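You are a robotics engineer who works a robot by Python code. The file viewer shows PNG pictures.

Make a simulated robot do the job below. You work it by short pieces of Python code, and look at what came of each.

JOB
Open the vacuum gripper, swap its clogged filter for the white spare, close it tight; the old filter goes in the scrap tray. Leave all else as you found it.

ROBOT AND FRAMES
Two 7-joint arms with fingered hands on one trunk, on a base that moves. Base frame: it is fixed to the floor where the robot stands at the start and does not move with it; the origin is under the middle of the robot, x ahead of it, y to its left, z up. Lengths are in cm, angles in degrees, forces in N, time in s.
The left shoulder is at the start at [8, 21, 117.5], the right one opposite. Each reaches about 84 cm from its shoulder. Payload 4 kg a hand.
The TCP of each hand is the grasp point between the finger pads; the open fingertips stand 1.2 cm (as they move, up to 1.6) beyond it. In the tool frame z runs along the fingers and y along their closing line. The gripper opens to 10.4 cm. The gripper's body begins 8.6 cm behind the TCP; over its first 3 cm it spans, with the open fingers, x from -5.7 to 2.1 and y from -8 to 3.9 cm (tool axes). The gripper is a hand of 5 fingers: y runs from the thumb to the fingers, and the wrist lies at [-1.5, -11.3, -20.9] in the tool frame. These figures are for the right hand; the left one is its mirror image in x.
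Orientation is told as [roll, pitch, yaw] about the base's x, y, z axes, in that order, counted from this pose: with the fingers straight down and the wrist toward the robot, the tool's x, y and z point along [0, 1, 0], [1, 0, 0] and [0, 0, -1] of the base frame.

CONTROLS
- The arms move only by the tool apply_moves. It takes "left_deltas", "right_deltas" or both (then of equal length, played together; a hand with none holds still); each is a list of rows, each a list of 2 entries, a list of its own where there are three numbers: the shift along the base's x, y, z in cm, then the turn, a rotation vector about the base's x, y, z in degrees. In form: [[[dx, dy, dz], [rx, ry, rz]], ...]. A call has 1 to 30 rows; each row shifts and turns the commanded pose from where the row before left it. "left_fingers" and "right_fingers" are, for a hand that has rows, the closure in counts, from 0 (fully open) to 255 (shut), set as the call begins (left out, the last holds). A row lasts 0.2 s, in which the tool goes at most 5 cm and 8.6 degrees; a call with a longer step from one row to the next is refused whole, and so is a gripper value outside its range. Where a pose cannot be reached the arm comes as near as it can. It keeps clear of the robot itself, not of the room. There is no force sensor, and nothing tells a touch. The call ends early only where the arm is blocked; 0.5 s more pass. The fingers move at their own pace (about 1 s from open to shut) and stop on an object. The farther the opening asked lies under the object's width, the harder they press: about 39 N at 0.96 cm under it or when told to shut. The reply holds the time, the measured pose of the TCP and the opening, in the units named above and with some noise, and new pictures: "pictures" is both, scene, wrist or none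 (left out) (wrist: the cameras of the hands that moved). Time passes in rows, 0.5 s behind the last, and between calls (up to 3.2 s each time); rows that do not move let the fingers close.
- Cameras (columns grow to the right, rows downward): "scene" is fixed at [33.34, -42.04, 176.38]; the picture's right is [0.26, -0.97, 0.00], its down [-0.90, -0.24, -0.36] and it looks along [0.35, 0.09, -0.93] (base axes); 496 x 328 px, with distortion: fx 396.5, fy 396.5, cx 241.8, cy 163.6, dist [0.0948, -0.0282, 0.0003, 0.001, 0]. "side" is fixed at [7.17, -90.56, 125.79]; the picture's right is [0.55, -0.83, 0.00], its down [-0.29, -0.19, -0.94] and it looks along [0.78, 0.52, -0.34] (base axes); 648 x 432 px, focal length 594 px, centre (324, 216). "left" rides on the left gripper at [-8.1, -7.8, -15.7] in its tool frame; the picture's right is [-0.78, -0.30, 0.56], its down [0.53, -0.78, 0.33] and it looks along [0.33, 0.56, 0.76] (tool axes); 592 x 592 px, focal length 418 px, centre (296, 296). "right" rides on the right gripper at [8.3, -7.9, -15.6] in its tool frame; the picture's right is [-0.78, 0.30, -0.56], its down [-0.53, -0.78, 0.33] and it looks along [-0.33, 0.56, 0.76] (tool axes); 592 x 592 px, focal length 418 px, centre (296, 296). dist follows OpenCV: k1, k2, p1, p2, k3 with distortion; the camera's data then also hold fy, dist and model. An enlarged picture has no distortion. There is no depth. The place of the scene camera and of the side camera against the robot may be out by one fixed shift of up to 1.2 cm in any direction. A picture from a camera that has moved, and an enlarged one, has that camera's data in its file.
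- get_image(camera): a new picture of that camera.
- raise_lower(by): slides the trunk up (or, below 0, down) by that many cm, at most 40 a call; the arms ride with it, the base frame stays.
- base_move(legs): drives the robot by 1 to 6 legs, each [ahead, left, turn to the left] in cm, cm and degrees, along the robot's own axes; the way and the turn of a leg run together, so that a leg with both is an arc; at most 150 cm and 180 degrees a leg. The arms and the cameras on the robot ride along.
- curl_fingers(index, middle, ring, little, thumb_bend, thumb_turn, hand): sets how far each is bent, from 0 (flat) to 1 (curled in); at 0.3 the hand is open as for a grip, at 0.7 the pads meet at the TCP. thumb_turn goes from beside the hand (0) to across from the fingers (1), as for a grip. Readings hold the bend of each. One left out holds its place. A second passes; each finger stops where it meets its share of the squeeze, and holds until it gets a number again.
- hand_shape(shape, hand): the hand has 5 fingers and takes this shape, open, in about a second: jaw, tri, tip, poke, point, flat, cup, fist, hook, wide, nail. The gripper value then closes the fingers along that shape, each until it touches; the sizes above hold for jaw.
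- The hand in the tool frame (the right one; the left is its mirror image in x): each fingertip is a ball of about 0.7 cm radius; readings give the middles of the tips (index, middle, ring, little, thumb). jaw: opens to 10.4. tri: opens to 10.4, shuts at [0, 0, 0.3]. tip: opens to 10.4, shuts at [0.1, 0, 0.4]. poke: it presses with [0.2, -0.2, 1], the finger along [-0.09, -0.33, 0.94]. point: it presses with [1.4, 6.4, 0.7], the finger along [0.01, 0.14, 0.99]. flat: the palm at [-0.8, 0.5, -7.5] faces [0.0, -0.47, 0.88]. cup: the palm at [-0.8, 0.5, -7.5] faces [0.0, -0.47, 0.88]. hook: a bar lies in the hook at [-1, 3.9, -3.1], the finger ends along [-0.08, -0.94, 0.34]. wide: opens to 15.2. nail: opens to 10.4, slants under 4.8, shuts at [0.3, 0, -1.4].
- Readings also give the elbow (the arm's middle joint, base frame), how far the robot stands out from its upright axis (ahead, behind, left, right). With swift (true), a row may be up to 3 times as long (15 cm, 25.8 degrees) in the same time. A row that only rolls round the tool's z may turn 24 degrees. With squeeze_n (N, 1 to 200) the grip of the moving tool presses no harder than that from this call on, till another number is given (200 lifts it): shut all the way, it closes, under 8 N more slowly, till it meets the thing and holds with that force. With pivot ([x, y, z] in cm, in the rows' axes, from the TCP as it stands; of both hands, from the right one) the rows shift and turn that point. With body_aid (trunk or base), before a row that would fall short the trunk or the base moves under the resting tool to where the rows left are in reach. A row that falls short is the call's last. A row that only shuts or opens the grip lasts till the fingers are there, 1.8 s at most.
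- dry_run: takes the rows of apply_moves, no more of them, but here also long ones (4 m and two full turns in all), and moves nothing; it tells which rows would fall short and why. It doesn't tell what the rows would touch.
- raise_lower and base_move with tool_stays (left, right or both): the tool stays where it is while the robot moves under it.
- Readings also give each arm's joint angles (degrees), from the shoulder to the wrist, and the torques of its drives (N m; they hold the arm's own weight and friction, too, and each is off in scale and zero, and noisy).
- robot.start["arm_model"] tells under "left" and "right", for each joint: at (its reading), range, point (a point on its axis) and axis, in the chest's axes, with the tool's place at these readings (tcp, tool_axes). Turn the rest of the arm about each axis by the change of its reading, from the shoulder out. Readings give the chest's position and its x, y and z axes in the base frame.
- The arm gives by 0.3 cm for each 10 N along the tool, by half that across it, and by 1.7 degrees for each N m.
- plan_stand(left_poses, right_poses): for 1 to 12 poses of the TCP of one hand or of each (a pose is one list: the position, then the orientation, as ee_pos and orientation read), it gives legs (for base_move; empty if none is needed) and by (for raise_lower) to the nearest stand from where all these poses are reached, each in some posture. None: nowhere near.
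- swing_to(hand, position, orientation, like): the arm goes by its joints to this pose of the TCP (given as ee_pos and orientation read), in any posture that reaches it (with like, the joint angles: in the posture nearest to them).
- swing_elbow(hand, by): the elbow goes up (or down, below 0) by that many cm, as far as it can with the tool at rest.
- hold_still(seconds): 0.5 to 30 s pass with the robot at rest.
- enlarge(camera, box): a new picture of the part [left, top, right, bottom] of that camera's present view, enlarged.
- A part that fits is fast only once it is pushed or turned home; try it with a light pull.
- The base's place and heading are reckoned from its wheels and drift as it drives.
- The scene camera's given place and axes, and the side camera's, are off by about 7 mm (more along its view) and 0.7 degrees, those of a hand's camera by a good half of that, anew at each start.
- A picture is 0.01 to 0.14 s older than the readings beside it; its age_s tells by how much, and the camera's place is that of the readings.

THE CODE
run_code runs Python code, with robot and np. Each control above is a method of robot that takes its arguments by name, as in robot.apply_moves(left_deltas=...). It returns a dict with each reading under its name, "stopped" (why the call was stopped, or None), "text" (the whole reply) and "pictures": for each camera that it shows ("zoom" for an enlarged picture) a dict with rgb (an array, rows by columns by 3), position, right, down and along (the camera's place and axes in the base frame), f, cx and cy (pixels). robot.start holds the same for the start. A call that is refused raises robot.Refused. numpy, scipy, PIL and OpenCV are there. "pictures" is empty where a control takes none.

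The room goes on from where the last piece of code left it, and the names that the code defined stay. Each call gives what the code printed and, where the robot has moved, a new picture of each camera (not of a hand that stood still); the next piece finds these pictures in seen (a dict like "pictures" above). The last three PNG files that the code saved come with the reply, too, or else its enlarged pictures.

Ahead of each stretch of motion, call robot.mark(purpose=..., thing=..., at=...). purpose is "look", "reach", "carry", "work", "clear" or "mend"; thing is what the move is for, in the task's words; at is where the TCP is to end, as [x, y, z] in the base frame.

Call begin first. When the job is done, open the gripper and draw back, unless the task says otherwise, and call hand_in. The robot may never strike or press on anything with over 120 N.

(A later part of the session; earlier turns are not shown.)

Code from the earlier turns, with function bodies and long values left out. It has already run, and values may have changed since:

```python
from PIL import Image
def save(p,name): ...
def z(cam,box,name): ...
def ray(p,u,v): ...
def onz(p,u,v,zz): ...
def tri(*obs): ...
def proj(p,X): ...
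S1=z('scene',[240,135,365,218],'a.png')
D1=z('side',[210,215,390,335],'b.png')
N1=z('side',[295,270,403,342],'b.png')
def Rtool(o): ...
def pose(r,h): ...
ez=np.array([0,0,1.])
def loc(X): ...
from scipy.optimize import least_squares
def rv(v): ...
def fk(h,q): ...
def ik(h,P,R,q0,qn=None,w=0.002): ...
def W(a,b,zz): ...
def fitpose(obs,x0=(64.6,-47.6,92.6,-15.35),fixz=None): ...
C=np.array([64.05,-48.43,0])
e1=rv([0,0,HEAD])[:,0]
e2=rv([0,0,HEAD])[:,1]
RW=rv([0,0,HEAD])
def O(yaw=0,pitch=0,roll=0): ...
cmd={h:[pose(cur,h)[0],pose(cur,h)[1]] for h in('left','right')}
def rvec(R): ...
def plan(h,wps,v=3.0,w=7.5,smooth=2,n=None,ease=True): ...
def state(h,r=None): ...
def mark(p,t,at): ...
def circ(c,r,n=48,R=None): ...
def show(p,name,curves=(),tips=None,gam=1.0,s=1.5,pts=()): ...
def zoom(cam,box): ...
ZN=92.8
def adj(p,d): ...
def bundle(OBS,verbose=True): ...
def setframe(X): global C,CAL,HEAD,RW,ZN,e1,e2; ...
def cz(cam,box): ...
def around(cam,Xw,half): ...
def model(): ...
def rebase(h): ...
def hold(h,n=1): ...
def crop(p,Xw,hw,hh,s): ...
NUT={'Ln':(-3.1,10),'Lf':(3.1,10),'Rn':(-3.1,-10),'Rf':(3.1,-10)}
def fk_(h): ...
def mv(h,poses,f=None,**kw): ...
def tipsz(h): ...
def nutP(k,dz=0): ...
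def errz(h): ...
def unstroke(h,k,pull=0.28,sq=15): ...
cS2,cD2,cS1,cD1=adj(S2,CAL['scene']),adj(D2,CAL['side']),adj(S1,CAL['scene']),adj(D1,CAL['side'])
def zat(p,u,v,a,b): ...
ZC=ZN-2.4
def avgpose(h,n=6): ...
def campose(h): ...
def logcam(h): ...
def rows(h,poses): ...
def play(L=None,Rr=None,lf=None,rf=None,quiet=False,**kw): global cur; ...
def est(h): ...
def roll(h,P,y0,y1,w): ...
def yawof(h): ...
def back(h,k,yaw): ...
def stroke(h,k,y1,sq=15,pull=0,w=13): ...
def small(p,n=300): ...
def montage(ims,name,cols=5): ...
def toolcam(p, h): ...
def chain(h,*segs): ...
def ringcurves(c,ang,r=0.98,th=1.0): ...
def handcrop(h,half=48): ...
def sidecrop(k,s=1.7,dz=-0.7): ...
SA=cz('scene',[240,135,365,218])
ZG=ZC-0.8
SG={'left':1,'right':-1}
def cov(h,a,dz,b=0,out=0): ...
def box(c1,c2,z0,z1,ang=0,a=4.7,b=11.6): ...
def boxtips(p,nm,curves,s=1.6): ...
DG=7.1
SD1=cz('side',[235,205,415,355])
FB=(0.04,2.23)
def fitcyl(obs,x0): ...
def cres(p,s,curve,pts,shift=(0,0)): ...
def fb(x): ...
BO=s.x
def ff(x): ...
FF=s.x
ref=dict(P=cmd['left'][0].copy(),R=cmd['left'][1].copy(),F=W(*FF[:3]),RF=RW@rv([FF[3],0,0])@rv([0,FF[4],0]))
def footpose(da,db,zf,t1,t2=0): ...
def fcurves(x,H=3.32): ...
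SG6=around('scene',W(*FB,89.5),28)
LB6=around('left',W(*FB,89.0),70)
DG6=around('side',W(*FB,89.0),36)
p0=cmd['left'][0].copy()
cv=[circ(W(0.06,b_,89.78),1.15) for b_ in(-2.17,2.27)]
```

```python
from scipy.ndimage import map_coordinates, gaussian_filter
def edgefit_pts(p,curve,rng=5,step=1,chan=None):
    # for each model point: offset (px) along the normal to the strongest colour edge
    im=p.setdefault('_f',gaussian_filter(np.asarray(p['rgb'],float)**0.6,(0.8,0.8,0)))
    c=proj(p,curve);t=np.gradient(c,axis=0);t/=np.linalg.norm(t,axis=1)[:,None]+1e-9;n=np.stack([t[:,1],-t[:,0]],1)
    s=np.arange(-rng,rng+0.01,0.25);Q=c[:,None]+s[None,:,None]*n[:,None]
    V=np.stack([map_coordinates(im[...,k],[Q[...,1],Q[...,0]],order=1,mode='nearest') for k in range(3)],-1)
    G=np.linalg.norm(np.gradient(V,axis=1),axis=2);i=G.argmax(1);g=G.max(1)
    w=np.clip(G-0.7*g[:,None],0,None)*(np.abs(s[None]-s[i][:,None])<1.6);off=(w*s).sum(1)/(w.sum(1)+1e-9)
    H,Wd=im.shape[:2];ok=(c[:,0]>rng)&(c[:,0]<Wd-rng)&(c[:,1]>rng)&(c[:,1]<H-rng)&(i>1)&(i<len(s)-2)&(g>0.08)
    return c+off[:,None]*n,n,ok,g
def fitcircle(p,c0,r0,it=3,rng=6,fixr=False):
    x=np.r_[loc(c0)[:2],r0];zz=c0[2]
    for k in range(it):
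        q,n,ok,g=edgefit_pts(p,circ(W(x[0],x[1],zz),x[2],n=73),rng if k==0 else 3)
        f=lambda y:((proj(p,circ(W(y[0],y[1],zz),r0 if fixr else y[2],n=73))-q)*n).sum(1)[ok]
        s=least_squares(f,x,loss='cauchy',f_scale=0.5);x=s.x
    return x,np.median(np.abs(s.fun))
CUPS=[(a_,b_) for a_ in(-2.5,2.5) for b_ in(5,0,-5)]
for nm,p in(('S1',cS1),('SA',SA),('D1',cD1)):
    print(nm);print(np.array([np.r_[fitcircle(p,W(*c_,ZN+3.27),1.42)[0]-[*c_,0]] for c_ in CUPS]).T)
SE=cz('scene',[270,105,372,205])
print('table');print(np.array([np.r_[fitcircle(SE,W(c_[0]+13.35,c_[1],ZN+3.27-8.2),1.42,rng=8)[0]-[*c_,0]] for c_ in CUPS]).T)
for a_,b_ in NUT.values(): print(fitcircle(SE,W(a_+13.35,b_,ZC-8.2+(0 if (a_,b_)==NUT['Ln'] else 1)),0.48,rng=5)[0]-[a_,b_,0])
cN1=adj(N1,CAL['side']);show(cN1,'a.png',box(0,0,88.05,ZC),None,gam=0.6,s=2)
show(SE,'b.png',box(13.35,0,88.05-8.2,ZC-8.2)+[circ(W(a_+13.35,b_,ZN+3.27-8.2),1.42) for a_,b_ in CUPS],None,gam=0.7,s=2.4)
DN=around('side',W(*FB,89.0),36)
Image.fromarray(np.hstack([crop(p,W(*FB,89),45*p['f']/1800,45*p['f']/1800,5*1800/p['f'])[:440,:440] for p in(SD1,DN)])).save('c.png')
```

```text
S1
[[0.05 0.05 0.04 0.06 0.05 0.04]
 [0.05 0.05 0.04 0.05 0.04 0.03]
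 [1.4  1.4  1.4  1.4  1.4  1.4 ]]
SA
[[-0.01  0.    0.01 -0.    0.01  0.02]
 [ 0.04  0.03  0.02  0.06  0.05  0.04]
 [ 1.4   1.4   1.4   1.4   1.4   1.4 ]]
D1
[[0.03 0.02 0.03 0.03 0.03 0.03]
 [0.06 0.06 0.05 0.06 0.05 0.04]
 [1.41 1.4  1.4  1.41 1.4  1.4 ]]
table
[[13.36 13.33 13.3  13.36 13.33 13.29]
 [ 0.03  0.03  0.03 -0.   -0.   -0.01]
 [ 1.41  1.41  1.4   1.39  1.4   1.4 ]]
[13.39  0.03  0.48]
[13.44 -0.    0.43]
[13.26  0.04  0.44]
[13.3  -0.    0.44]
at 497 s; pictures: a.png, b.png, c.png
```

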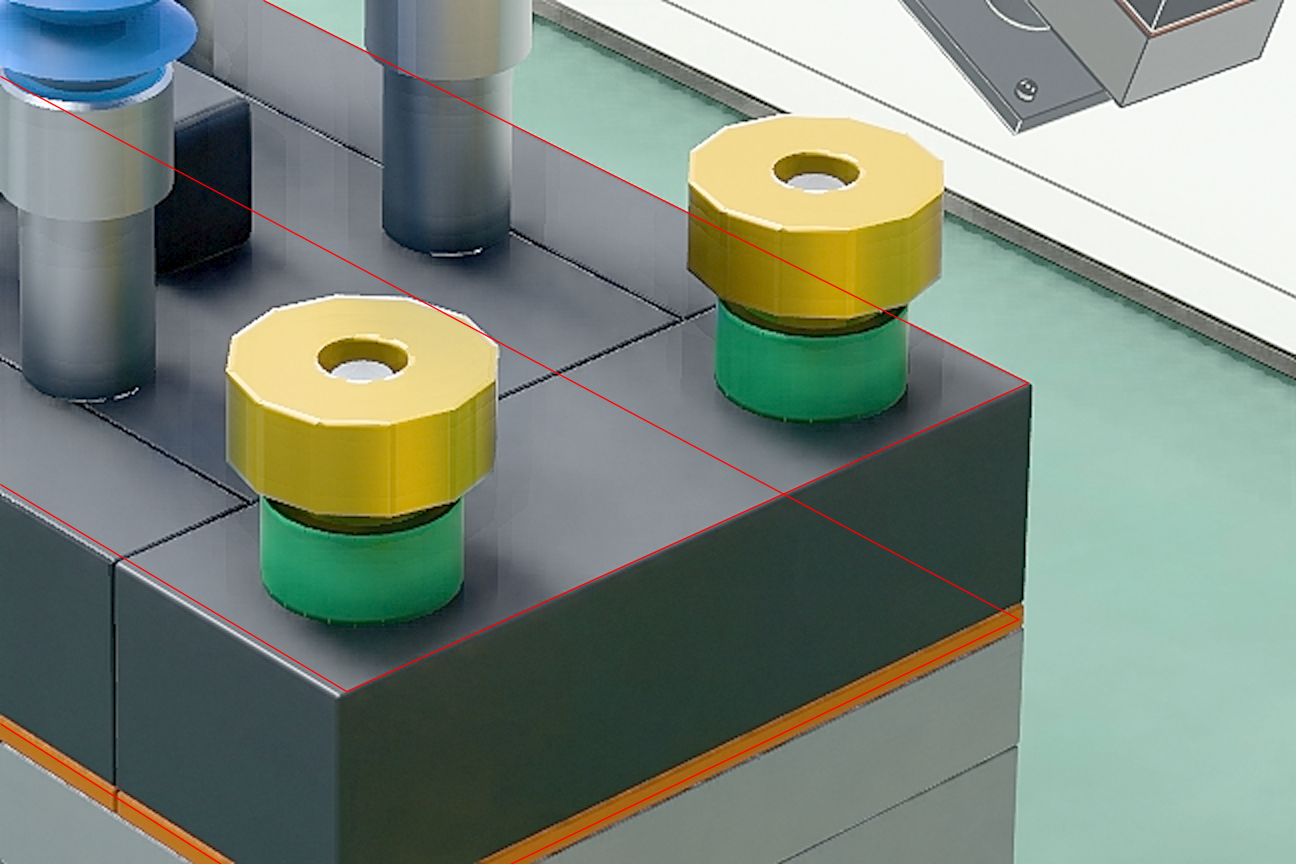

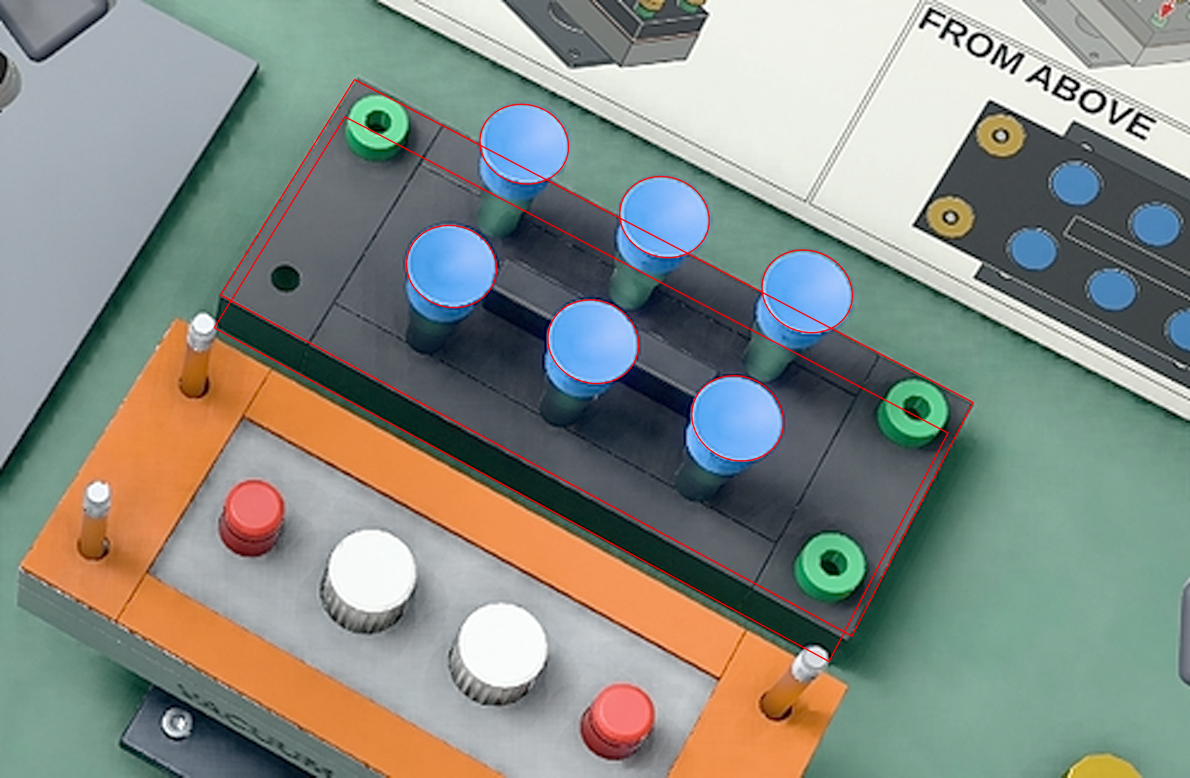

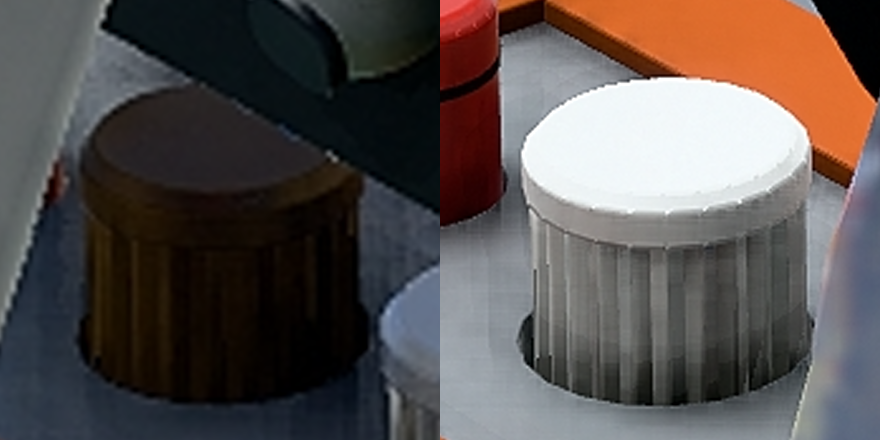

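```python
AS=13.5
mark('reach','cover of the vacuum gripper',W(AS,-DG,ZG-8.1))
for h in('right','left'): cur=robot.hand_shape(shape='wide',hand=h)
ps={h:plan(h,[cov(h,AS,2.5,out=3.0),cov(h,AS,-5.0,out=0.7)],n=10) for h in SG}
play(L=ps['left'],Rr=ps['right'],lf=62,rf=62,squeeze_n=22)
for h in SG: print(cur[h+'_fingertips'],cur[h+'_bend'],cur[h+'_grip_width'],loc(cur[h+'_elbow']))
boxtips(cz('scene',[240,80,420,220]),'a.png',box(13.3,0,79.85,82.64),2.2)
```

```text
left t=501.4 loc=[13.63  7.9  84.96] rpy=[-16.1    0.    -0.09] err=[ 0.13  0.1  -0.08] rerr=[-0.09  0.   -0.09] w=11.53 q=[-36.6, 39.0, 47.6, 61.0, -8.5, -53.8, -5.4]
right t=501.4 loc=[13.56 -7.58 84.99] rpy=[16.    0.1  -0.09] err=[ 0.07  0.22 -0.05] rerr=[ 0.    0.1  -0.09] w=11.42 q=[28.7, 42.8, -64.1, 64.6, 32.0, -47.9, 34.1]
[[-0.57, 6.55, 0.03], [1.09, 6.39, 0.07], [2.84, 6.46, -0.35], [4.34, 6.2, -2.29], [-0.05, -6.46, -0.22]] [0.27, 0.27, 0.27, 0.25, 0.12, 0.97] 11.53 [-27.89  12.05 103.47]
[[0.58, 6.38, -0.01], [-1.05, 6.52, 0.04], [-2.76, 6.47, -0.36], [-4.32, 6.15, -2.23], [0.06, -6.6, -0.08]] [0.27, 0.27, 0.27, 0.24, 0.16, 0.97] 11.42 [-24.49 -29.29 104.69]
at 501 s; pictures: scene, right, left, side, a.png
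```

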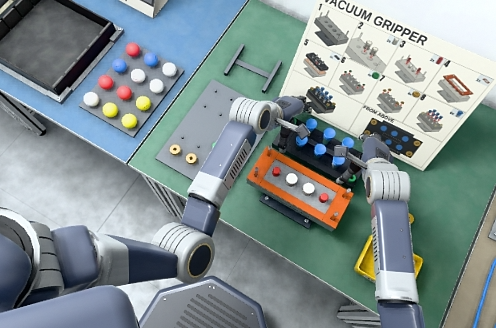

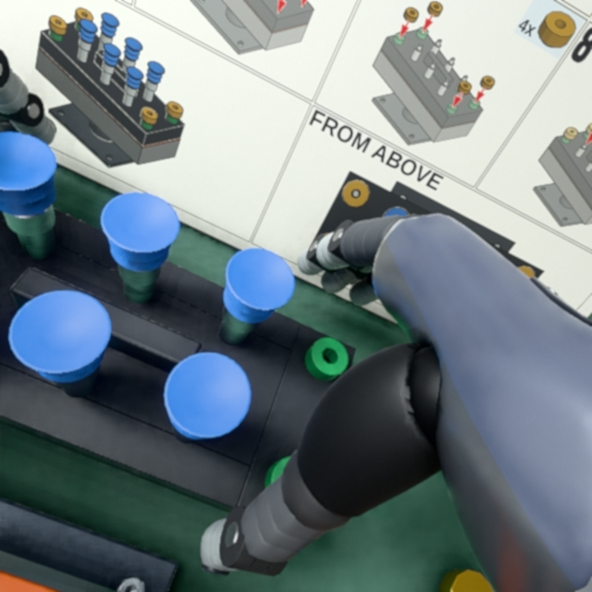

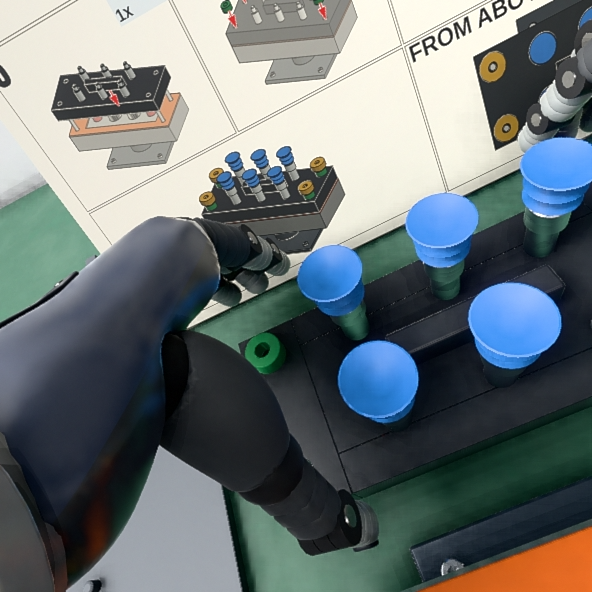

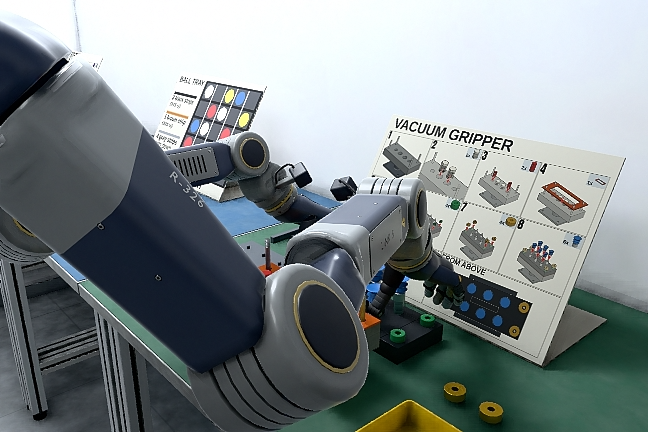

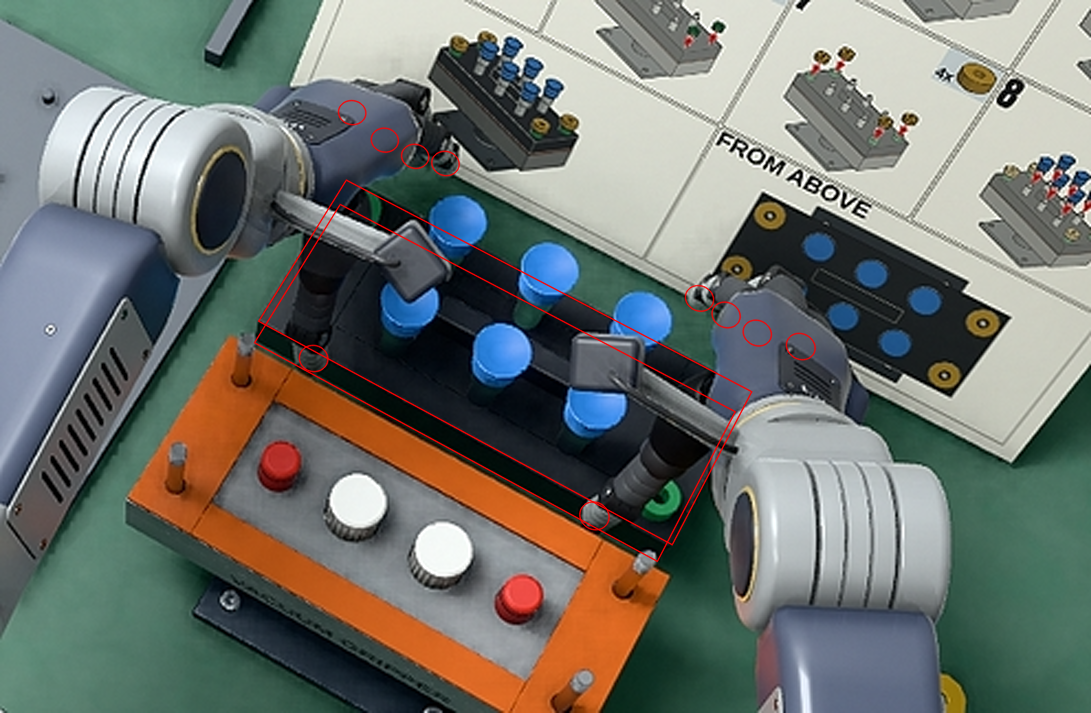

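```python
ps={h:plan(h,[cov(h,AS,-7.0,out=0.15),cov(h,AS,-8.2)],n=5) for h in SG}
play(L=ps['left'],Rr=ps['right'])
for h in('right','left'):
    cur=robot.curl_fingers(index=.45,middle=.45,thumb_bend=.45,hand=h)
cur=robot.hold_still(seconds=1.0)
for h in SG: print(cur[h+'_fingertips'],cur[h+'_bend'],cur[h+'_grip_width']);print(state(h))
def cups(p,a0,dz,b0=0,rng=8):
    o=[]
    for c_ in CUPS:
        try: x,e=fitcircle(p,W(c_[0]+a0,c_[1]+b0,ZN+3.27+dz),1.4,rng=rng);o.append(np.r_[x-[*c_,0],e])
        except Exception as ex: o.append([np.nan]*4)
    return np.array(o).T
SE2=cz('scene',[270,105,372,205]);print(cups(SE2,13.3,-8.2));show(SE2,'a.png',[],None,gam=0.7,s=2.4)
show(cz('side',[355,270,475,370]),'b.png',[],None,gam=0.6,s=1.6)
```

```text
left t=502.7 loc=[13.62  7.23 81.71] rpy=[-16.1    0.    -0.09] err=[ 0.12  0.13 -0.13] rerr=[-0.09  0.   -0.09] w=11.53 q=[-35.8, 38.2, 47.4, 55.1, -8.0, -47.7, -5.4]
right t=502.7 loc=[13.47 -7.06 82.06] rpy=[15.9   0.1  -0.09] err=[-0.03  0.04  0.22] rerr=[-0.1   0.1  -0.09] w=11.42 q=[26.8, 41.9, -65.4, 59.7, 31.6, -42.7, 34.8]
[[-0.74, 4.76, 0.5], [1.15, 4.92, 0.28], [2.84, 6.46, -0.35], [4.34, 6.2, -2.29], [-0.34, -5.86, 0.17]] [0.38, 0.39, 0.27, 0.25, 0.38, 0.96] 9.14
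left t=506.2 loc=[13.69  7.34 81.6 ] rpy=[-15.9   -0.5    0.11] err=[ 0.19  0.24 -0.24] rerr=[ 0.11 -0.5   0.11] w=9.14 q=[-35.9, 38.2, 47.5, 55.1, -8.1, -47.1, -5.2]
[[0.58, 5.05, 0.32], [-1.18, 5.16, 0.26], [-2.76, 6.47, -0.36], [-4.32, 6.15, -2.23], [0.26, -5.5, 0.23]] [0.36, 0.37, 0.27, 0.24, 0.41, 0.96] 9.19
right t=506.2 loc=[13.29 -6.96 81.92] rpy=[15.8   0.4   0.81] err=[-0.21  0.14  0.08] rerr=[-0.2   0.4   0.81] w=9.19 q=[27.0, 42.1, -65.6, 59.8, 32.8, -43.0, 33.4]
[[13.38 13.29 13.22 13.32 13.29 13.26]
 [-0.28  0.13  0.5   0.1   0.1   0.1 ]
 [ 1.6   1.4   1.64  1.4   1.4   1.4 ]
 [ 0.92  0.1   0.91  0.09  0.11  0.12]]
at 506 s; pictures: scene, right, left, side, a.png, b.png
```

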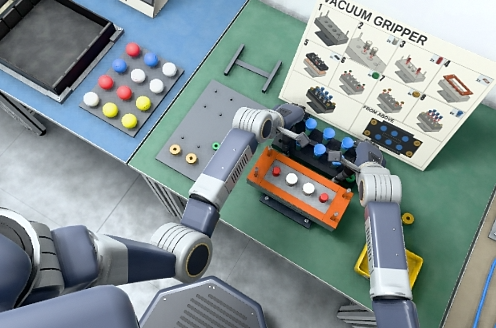

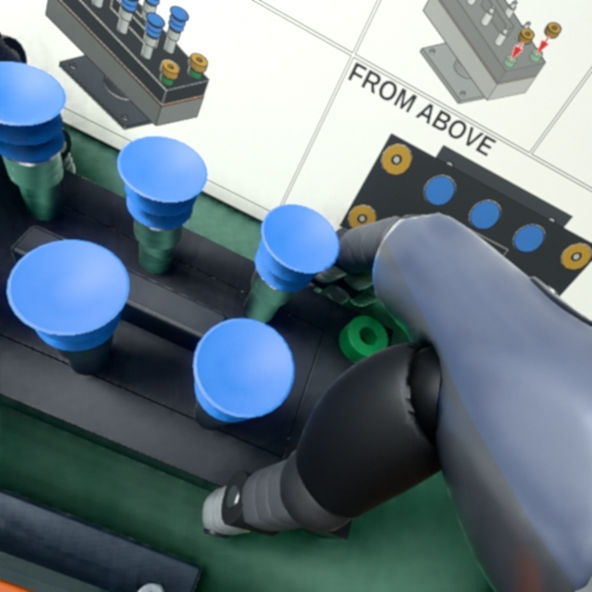

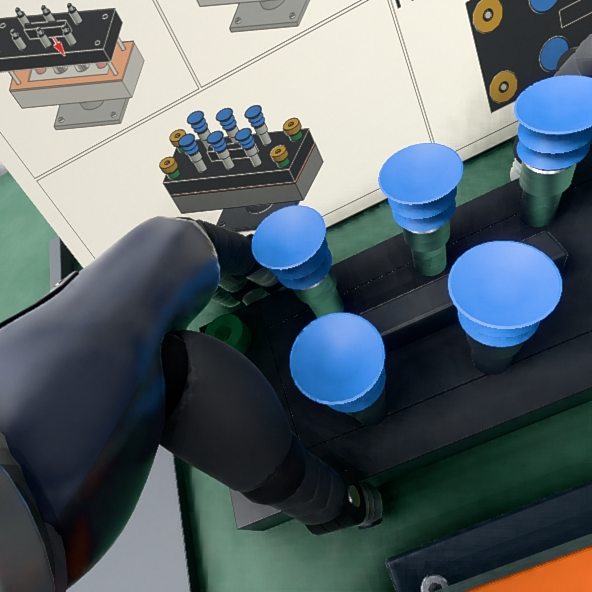

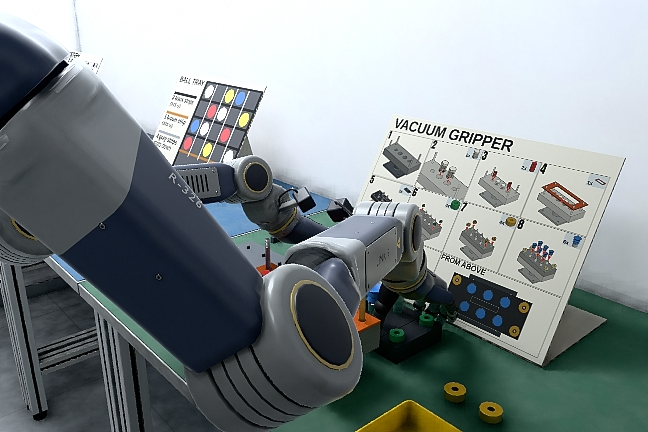

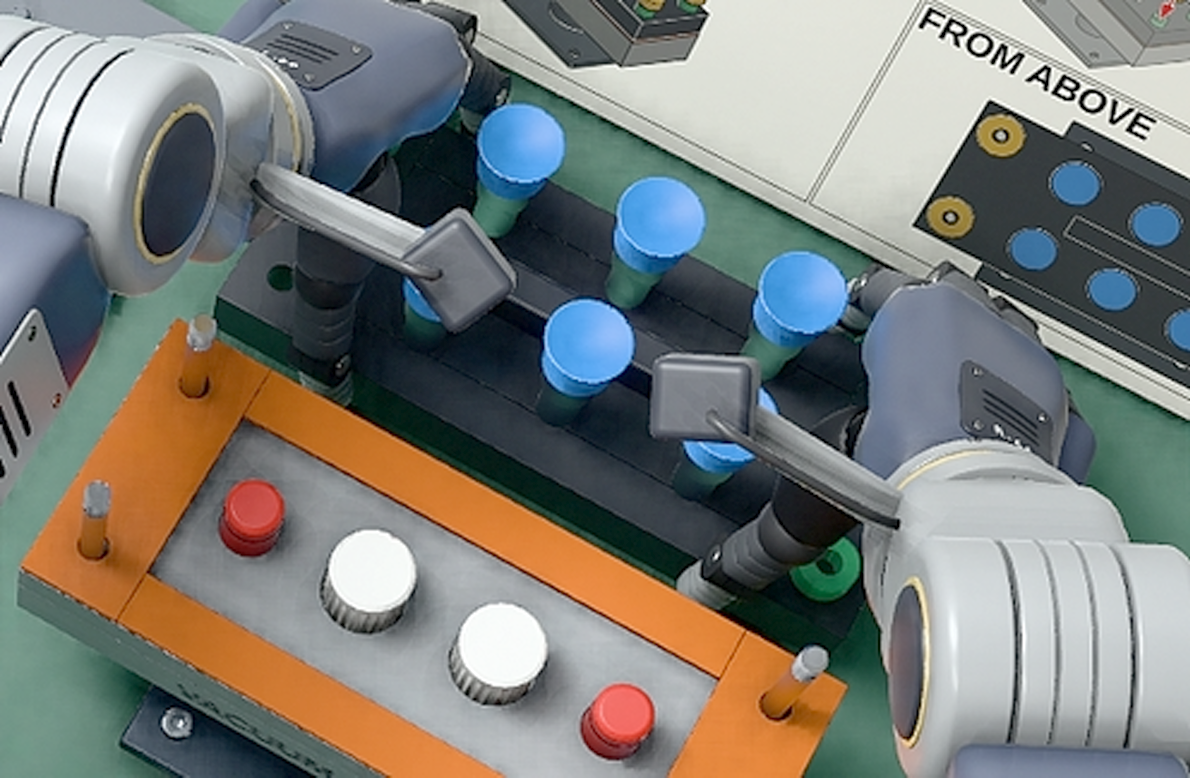

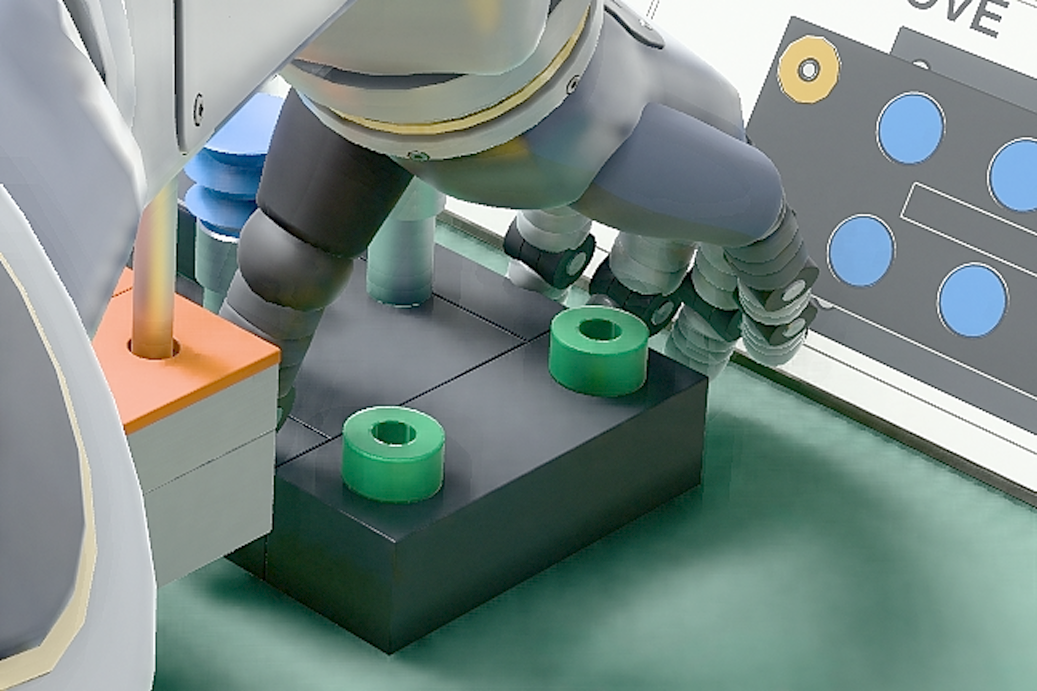

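```python
for h in('right','left'):
    cur=robot.curl_fingers(index=.5,middle=.5,thumb_bend=.55,hand=h)
cur=robot.hold_still(seconds=0.5)
for h in SG: print(cur[h+'_fingertips'],cur[h+'_bend'],cur[h+'_grip_width']);print(state(h));print(cur[h+'_joint torques'])
RR=cz('right',[170,400,370,592]);LL=cz('left',[220,400,420,592])
Image.fromarray(np.hstack([(255*(np.asarray(p['rgb'])/255.)**0.55).astype('uint8') for p in(LL,RR)])).save('a.png')
```

```text
[[-0.56, 4.76, 0.37], [1.16, 4.75, 0.43], [2.84, 6.46, -0.35], [4.34, 6.2, -2.29], [-0.27, -5.82, 0.16]] [0.38, 0.39, 0.27, 0.25, 0.38, 0.96] 9.16
left t=508.4 loc=[13.81  7.22 81.68] rpy=[-15.9   -0.6    0.21] err=[ 0.3   0.13 -0.16] rerr=[ 0.11 -0.6   0.21] w=9.16 q=[-35.9, 38.1, 47.4, 55.2, -8.0, -47.1, -5.3]
[-2.19, 17.99, -2.2, 4.15, 0.35, 0.06, 0.18]
[[0.67, 5.22, 0.45], [-1.18, 5.22, 0.43], [-2.76, 6.47, -0.36], [-4.32, 6.15, -2.23], [0.26, -5.5, 0.23]] [0.36, 0.36, 0.27, 0.24, 0.41, 0.96] 9.16
right t=508.4 loc=[13.3  -6.98 81.93] rpy=[16.    0.4   0.81] err=[-0.2   0.12  0.09] rerr=[0.   0.4  0.81] w=9.16 q=[27.0, 42.0, -65.5, 59.6, 33.0, -42.8, 33.2]
[-1.12, 11.7, 3.66, 5.09, -0.08, 1.53, 0.2]
at 508 s; pictures: scene, side, a.png
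```

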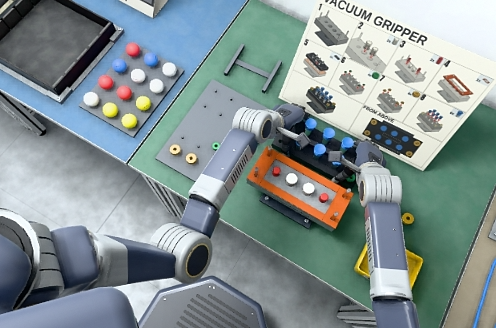

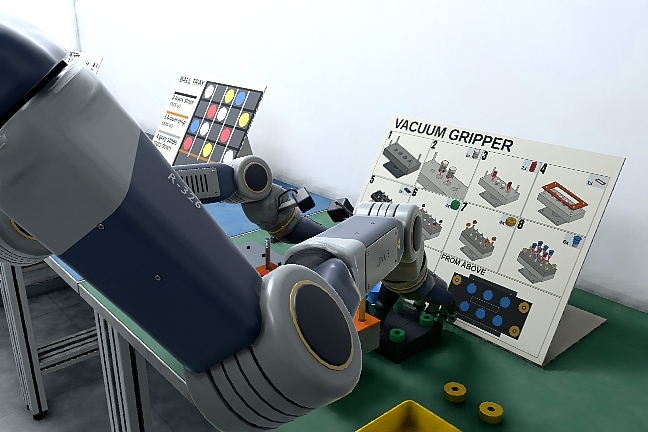

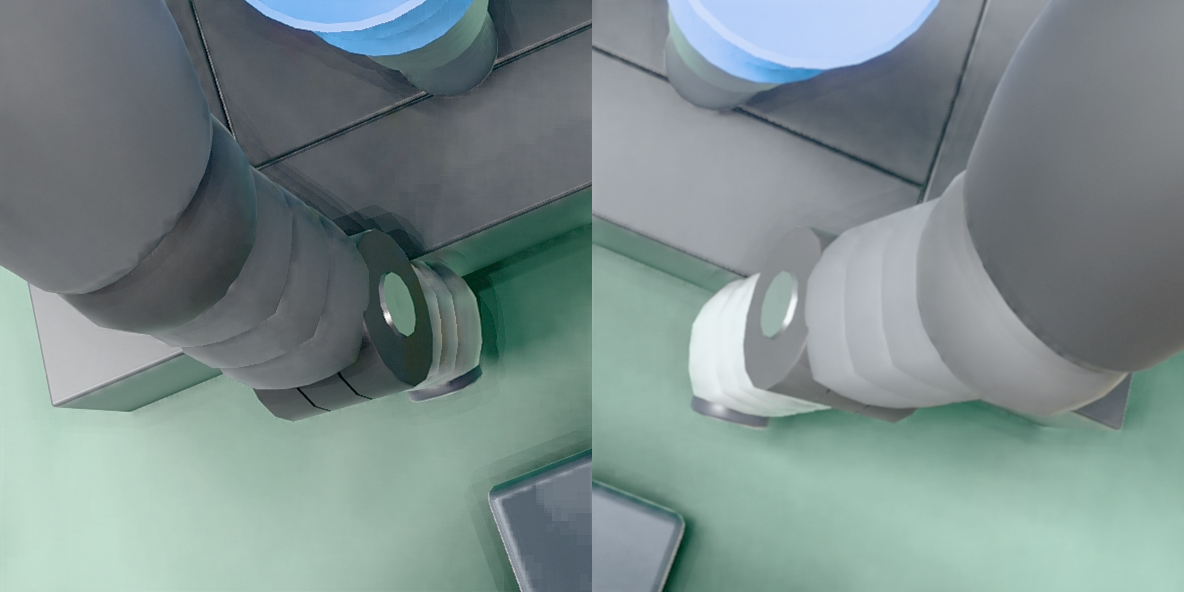

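```python
GR={'left':(cmd['left'][0]+0.22*e1,cmd['left'][1].copy()),'right':(cmd['right'][0]-0.2*e1,rv([0,0,0.5])@cmd['right'][1])}
PIV=W(13.28,0.07,79.95)
def cp(h,da,db,dz,yaw=0,t1=0,t2=0):
    dR=RW@rv([t1,t2,yaw])@RW.T
    return (PIV+da*e1+db*e2+dz*ez+dR@(GR[h][0]-PIV),dR@GR[h][1])
def both(lst,**kw): return play(L=[cp('left',*a_) for a_ in lst],Rr=[cp('right',*a_) for a_ in lst],**kw)
mark('carry','cover back onto the vacuum gripper',W(0,-DG,ZG))
both([(0,0,0.05),(0,0,0.3),(0,0,0.7),(0,0,1.15),(0,0,1.5)])
for h in SG: print(tipsz(h),cur[h+'_joint torques'])
SE3=cz('scene',[270,105,372,205]);print(cups(SE3,13.3,-8.2+1.35))
show(cz('side',[355,262,475,362]),'b.png',box(13.3,0,88.2-6.85,ZC-6.85),None,gam=0.6,s=1.6)
```

```text
left t=509.9 loc=[13.85  7.3  83.05] rpy=[-16.    -0.3    0.01] err=[ 0.13  0.2  -0.29] rerr=[ 0.01 -0.3   0.01] w=9.16 q=[-36.7, 39.3, 48.7, 57.1, -9.0, -49.7, -5.6]
right t=509.9 loc=[13.25 -7.15 83.33] rpy=[16.2   0.4   0.91] err=[-0.06 -0.05 -0.01] rerr=[0.2  0.4  0.41] w=9.16 q=[28.1, 42.2, -65.2, 62.3, 33.1, -45.0, 33.2]
[-0.56  4.76  0.37  1.1   4.81  0.43 -0.29 -5.83  0.11] [-1.41, 21.28, -2.63, 4.31, 0.55, 0.51, 0.29]
[ 0.61  5.2   0.39 -1.18  5.22  0.43  0.35 -5.54  0.16] [-1.54, 12.88, 4.18, 6.87, 0.18, 1.54, 0.14]
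[[13.66 13.42 13.61 13.51 13.41 13.3 ]
 [-0.14  0.07  0.51 -0.01 -0.   -0.  ]
 [ 1.68  1.4   1.53  1.4   1.4   1.4 ]
 [ 0.97  0.11  0.8   0.1   0.14  0.2 ]]
at 510 s; pictures: scene, right, left, side, b.png
```

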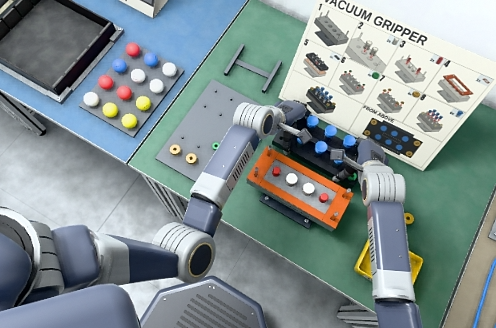

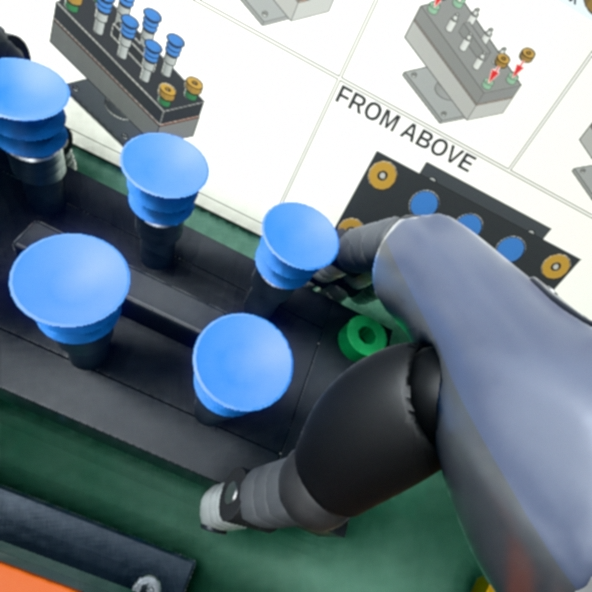

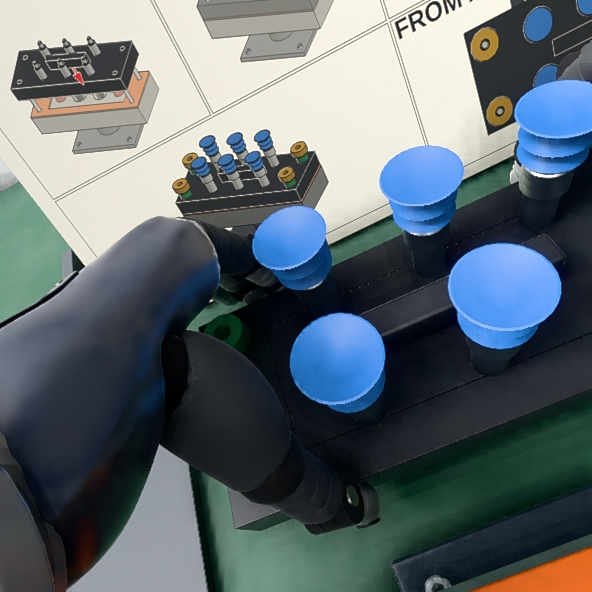

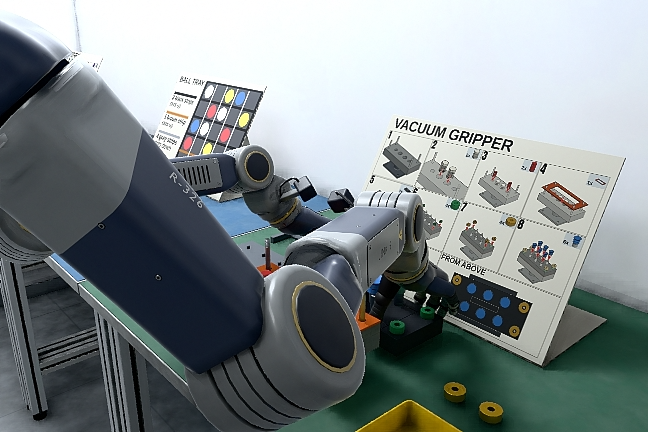

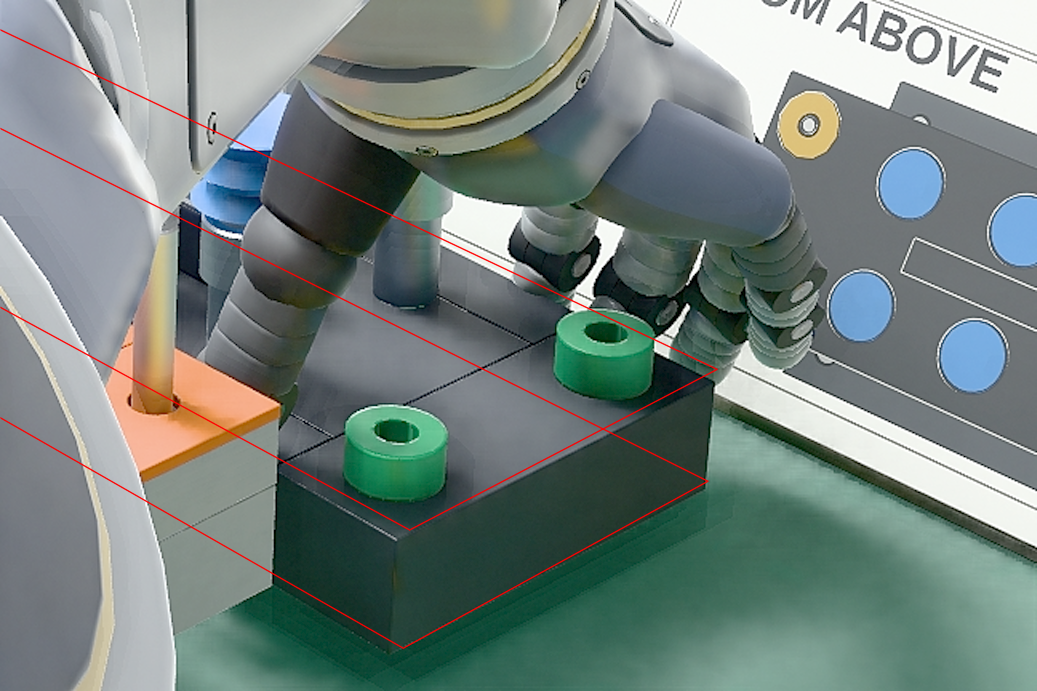

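```python
ps={h:plan(h,[cp(h,0,0,14.4,0.6),cp(h,-13.3,0,14.25,1.2)],n=21) for h in SG}
play(L=ps['left'],Rr=ps['right'])
for h in SG: print(tipsz(h))
SE4=cz('scene',[232,115,362,245]);print(cups(SE4,0,5.8))
SD4=cz('side',[275,235,395,325])
show(SE4,'a.png',box(0,0,88.2+5.8,ZC+5.8),None,gam=0.6,s=2.4)
show(SD4,'b.png',box(0,0,88.2+5.8,ZC+5.8),None,gam=0.6,s=2)
```

```text
left t=514.4 loc=[ 0.37  7.39 95.93] rpy=[-16.    -0.4    0.91] err=[ 0.09  0.29 -0.16] rerr=[ 0.01 -0.4  -0.29] w=9.16 q=[-59.2, 24.8, 51.6, 104.6, -8.8, -80.5, 7.3]
right t=514.4 loc=[ 0.37 -6.98 96.22] rpy=[16.    0.4   1.91] err=[0.22 0.12 0.13] rerr=[-0.01  0.4   0.21] w=9.15 q=[48.6, 34.6, -72.6, 107.5, 26.0, -75.9, 40.4]
[-0.56  4.76  0.37  1.22  4.9   0.39 -0.27 -5.76  0.14]
[ 0.69  5.32  0.4  -1.18  5.22  0.43  0.35 -5.54  0.16]
[[0.03 0.19 0.25 0.15 0.19 0.23]
 [0.17 0.12 0.12 0.19 0.18 0.17]
 [1.51 1.41 1.38 1.4  1.4  1.4 ]
 [0.41 0.14 0.15 0.12 0.14 0.18]]
at 514 s; pictures: scene, right, left, side, a.png, b.png
```

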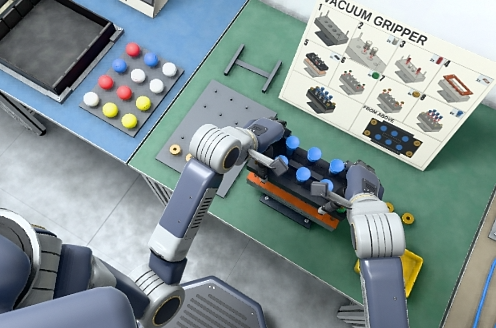

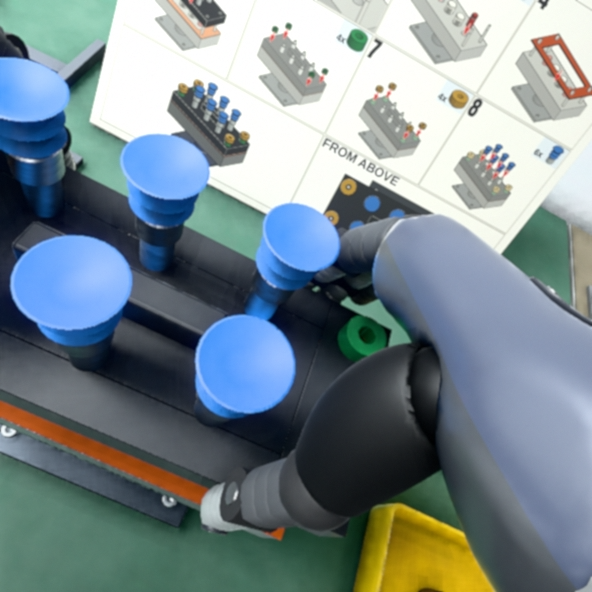

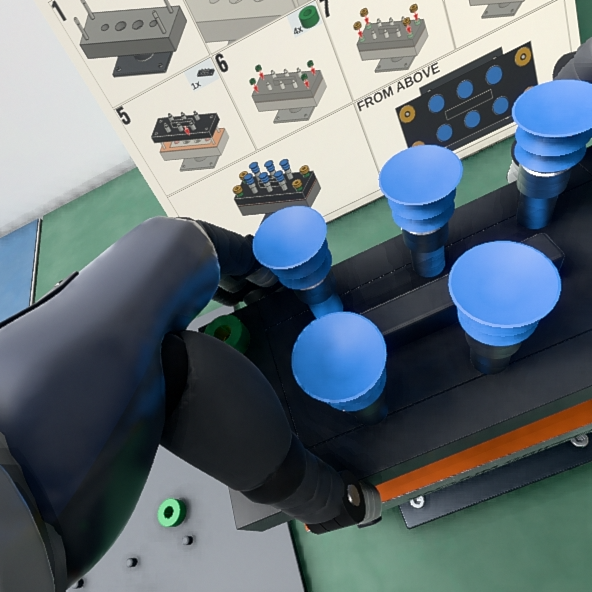

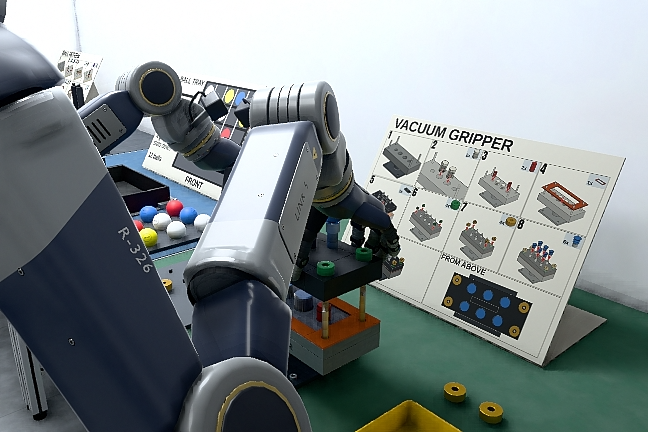

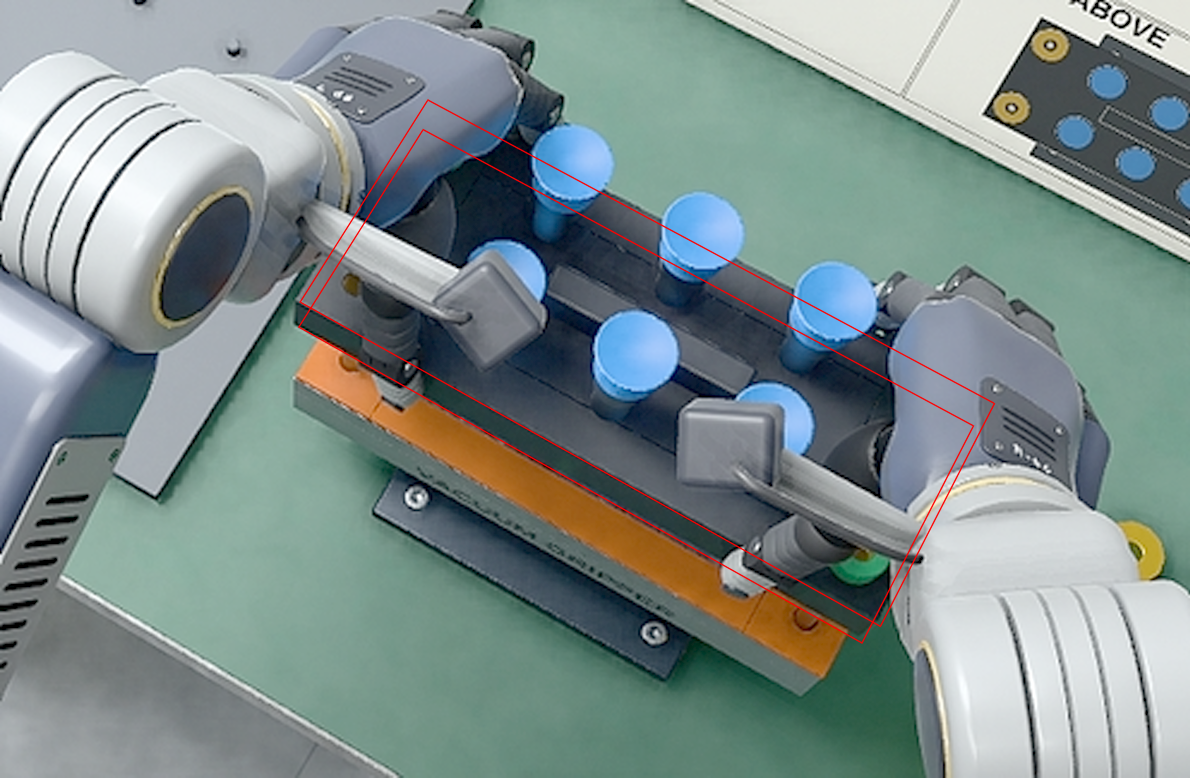

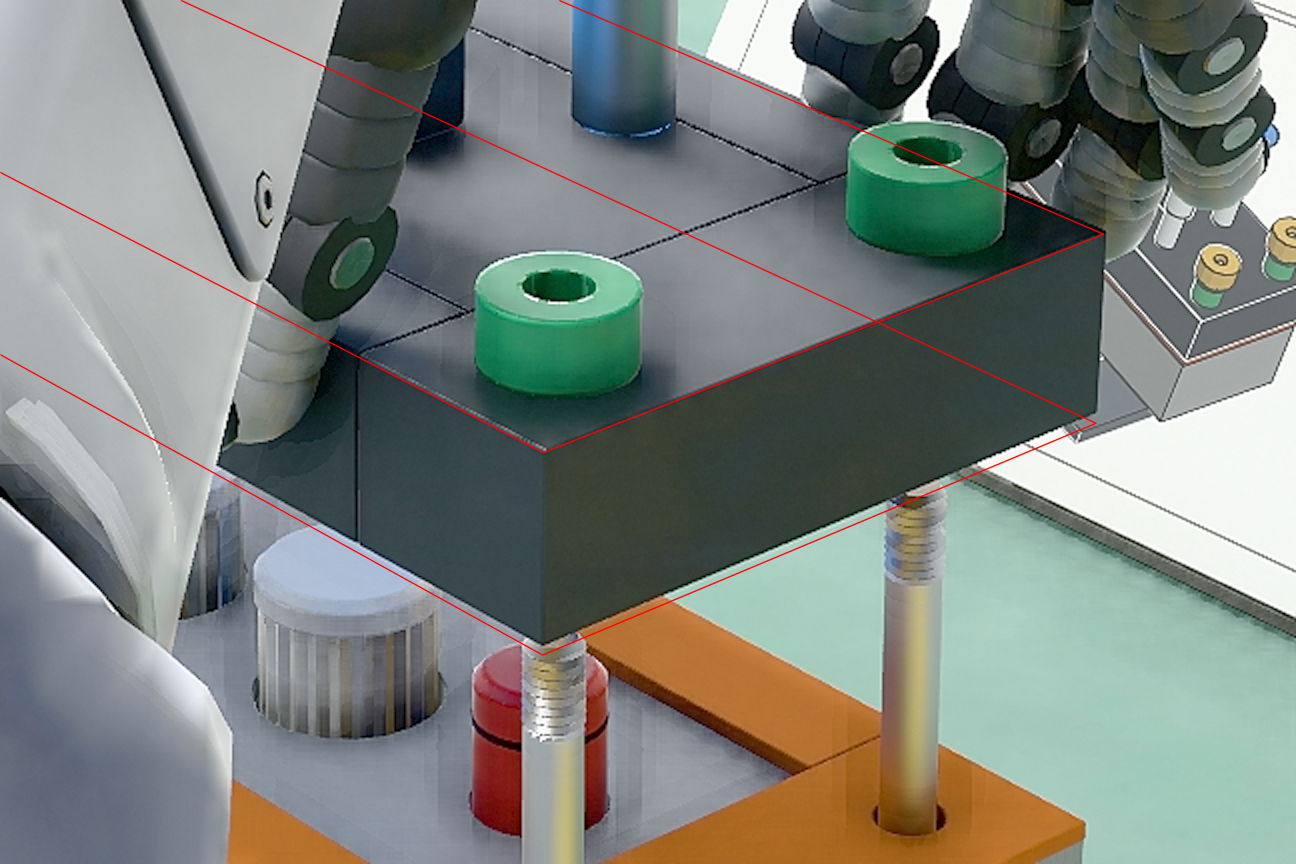

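```python
def seg(A,B,n=25): return np.linspace(np.array(A,float),np.array(B,float),n)
def cover_edges(m):
    a,b,zt,zb,ca,cb,zc=m;o=np.array([ca,cb,0])
    side=[seg((-a+.3,-b,zt),(a-.3,-b,zt)),seg((-a+.3,-b,zb),(a-.3,-b,zb)),seg((-a,-b+.3,zb),(-a,-6.5,zb),15),seg((-a,-b+.3,zt),(-a,-8.8,zt),9),seg((a,-b,zb+.3),(a,-b,zt-.6),12)]
    scene=[circ((c_[0],c_[1],zc),1.4,n=37) for c_ in((2.5,5),(2.5,0),(2.5,-5),(-2.5,0))]+[seg((-a,-5,zb),(-a,5.5,zb)),seg((-a,9,zb),(-a,b-.3,zb),8),seg((-a,-b+.3,zb),(-a,-8.7,zb),8)]
    return [c+o for c in side],[c+o for c in scene]
def place(c,x):
    # x: da,db,dz,t1,t2,yaw about the centre of the underside
    c0=np.array([0,0,88.25]);Y=(c-c0)@rv([x[3],x[4],x[5]]).T+c0+np.array(x[:3])
    return C+Y@RW.T
def fitcover(pD,pS,x0,m,free='pose',it=4,name=None):
    x=np.array(x0,float);m=np.array(m,float)
    for k in range(it):
        E=cover_edges(m);data=[]
        for j,p in enumerate((pD,pS)):
            for i,c in enumerate(E[j]):
                q,n,ok,g=edgefit_pts(p,place(c,x),(8,5)[j] if k==0 else 3);data.append((j,i,p,q,n,ok))
        def f(y):
            xx,mm=(y,m) if free=='pose' else (x,y)
            E=cover_edges(mm);return np.concatenate([(((proj(p,place(E[j][i],xx))-q)*n).sum(1))[ok] for j,i,p,q,n,ok in data])
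        s=least_squares(f,x if free=='pose' else m,loss='cauchy',f_scale=0.5)
        if free=='pose': x=s.x
        else: m=s.x
    sd=np.sqrt(np.diag(np.linalg.inv(s.jac.T@s.jac)))*0.5
    print(free,s.x,'sd',sd,'med',round(float(np.median(np.abs(s.fun))),2),len(s.fun))
    if name:
        E=cover_edges(m);show(pD,'a.png',[place(c,x) for c in E[0]],None,gam=0.6,s=1.8);show(pS,'b.png',[place(c,x) for c in E[1]],None,gam=0.6,s=2.2)
    return x if free=='pose' else m
np.set_printoptions(precision=3)
cS1['rgb']=S1['rgb'];cD1['rgb']=D1['rgb']
DREF=adj(N1,CAL['side'])
MC=fitcover(DREF,cS1,np.zeros(6),[4.75,11.6,ZC,88.25,0.04,0.04,ZN+3.27],free='model')
x=fitcover(DREF,cS1,np.zeros(6),MC)
XC=fitcover(SD4,SE4,[0.1,0.1,5.85,0,0,0.4],MC,name=1)
def holes(x): 
    return np.array([loc(place(np.array([[a_,b_,88.25]]),x)[0])-[a_,b_,93.0] for a_,b_ in NUT.values()])
print(holes(XC))
```

```text
model [ 4.793 11.552 90.745 88.178  0.072  0.044 96.463] sd [0.004 0.012 0.009 0.01  0.011 0.004 0.028] med 0.15 256
pose [ 0.006 -0.006 -0.002 -0.041 -0.037 -0.072] sd [0.005 0.007 0.007 0.052 0.037 0.035] med 0.15 256
pose [0.063 0.17  5.862 0.465 0.388 0.661] sd [0.009 0.008 0.01  0.061 0.06  0.049] med 0.2 271
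[[-0.052  0.133  1.215]
 [-0.052  0.205  1.173]
 [ 0.178  0.135  1.051]
 [ 0.178  0.207  1.01 ]]
at 514 s; pictures: a.png, b.png
```

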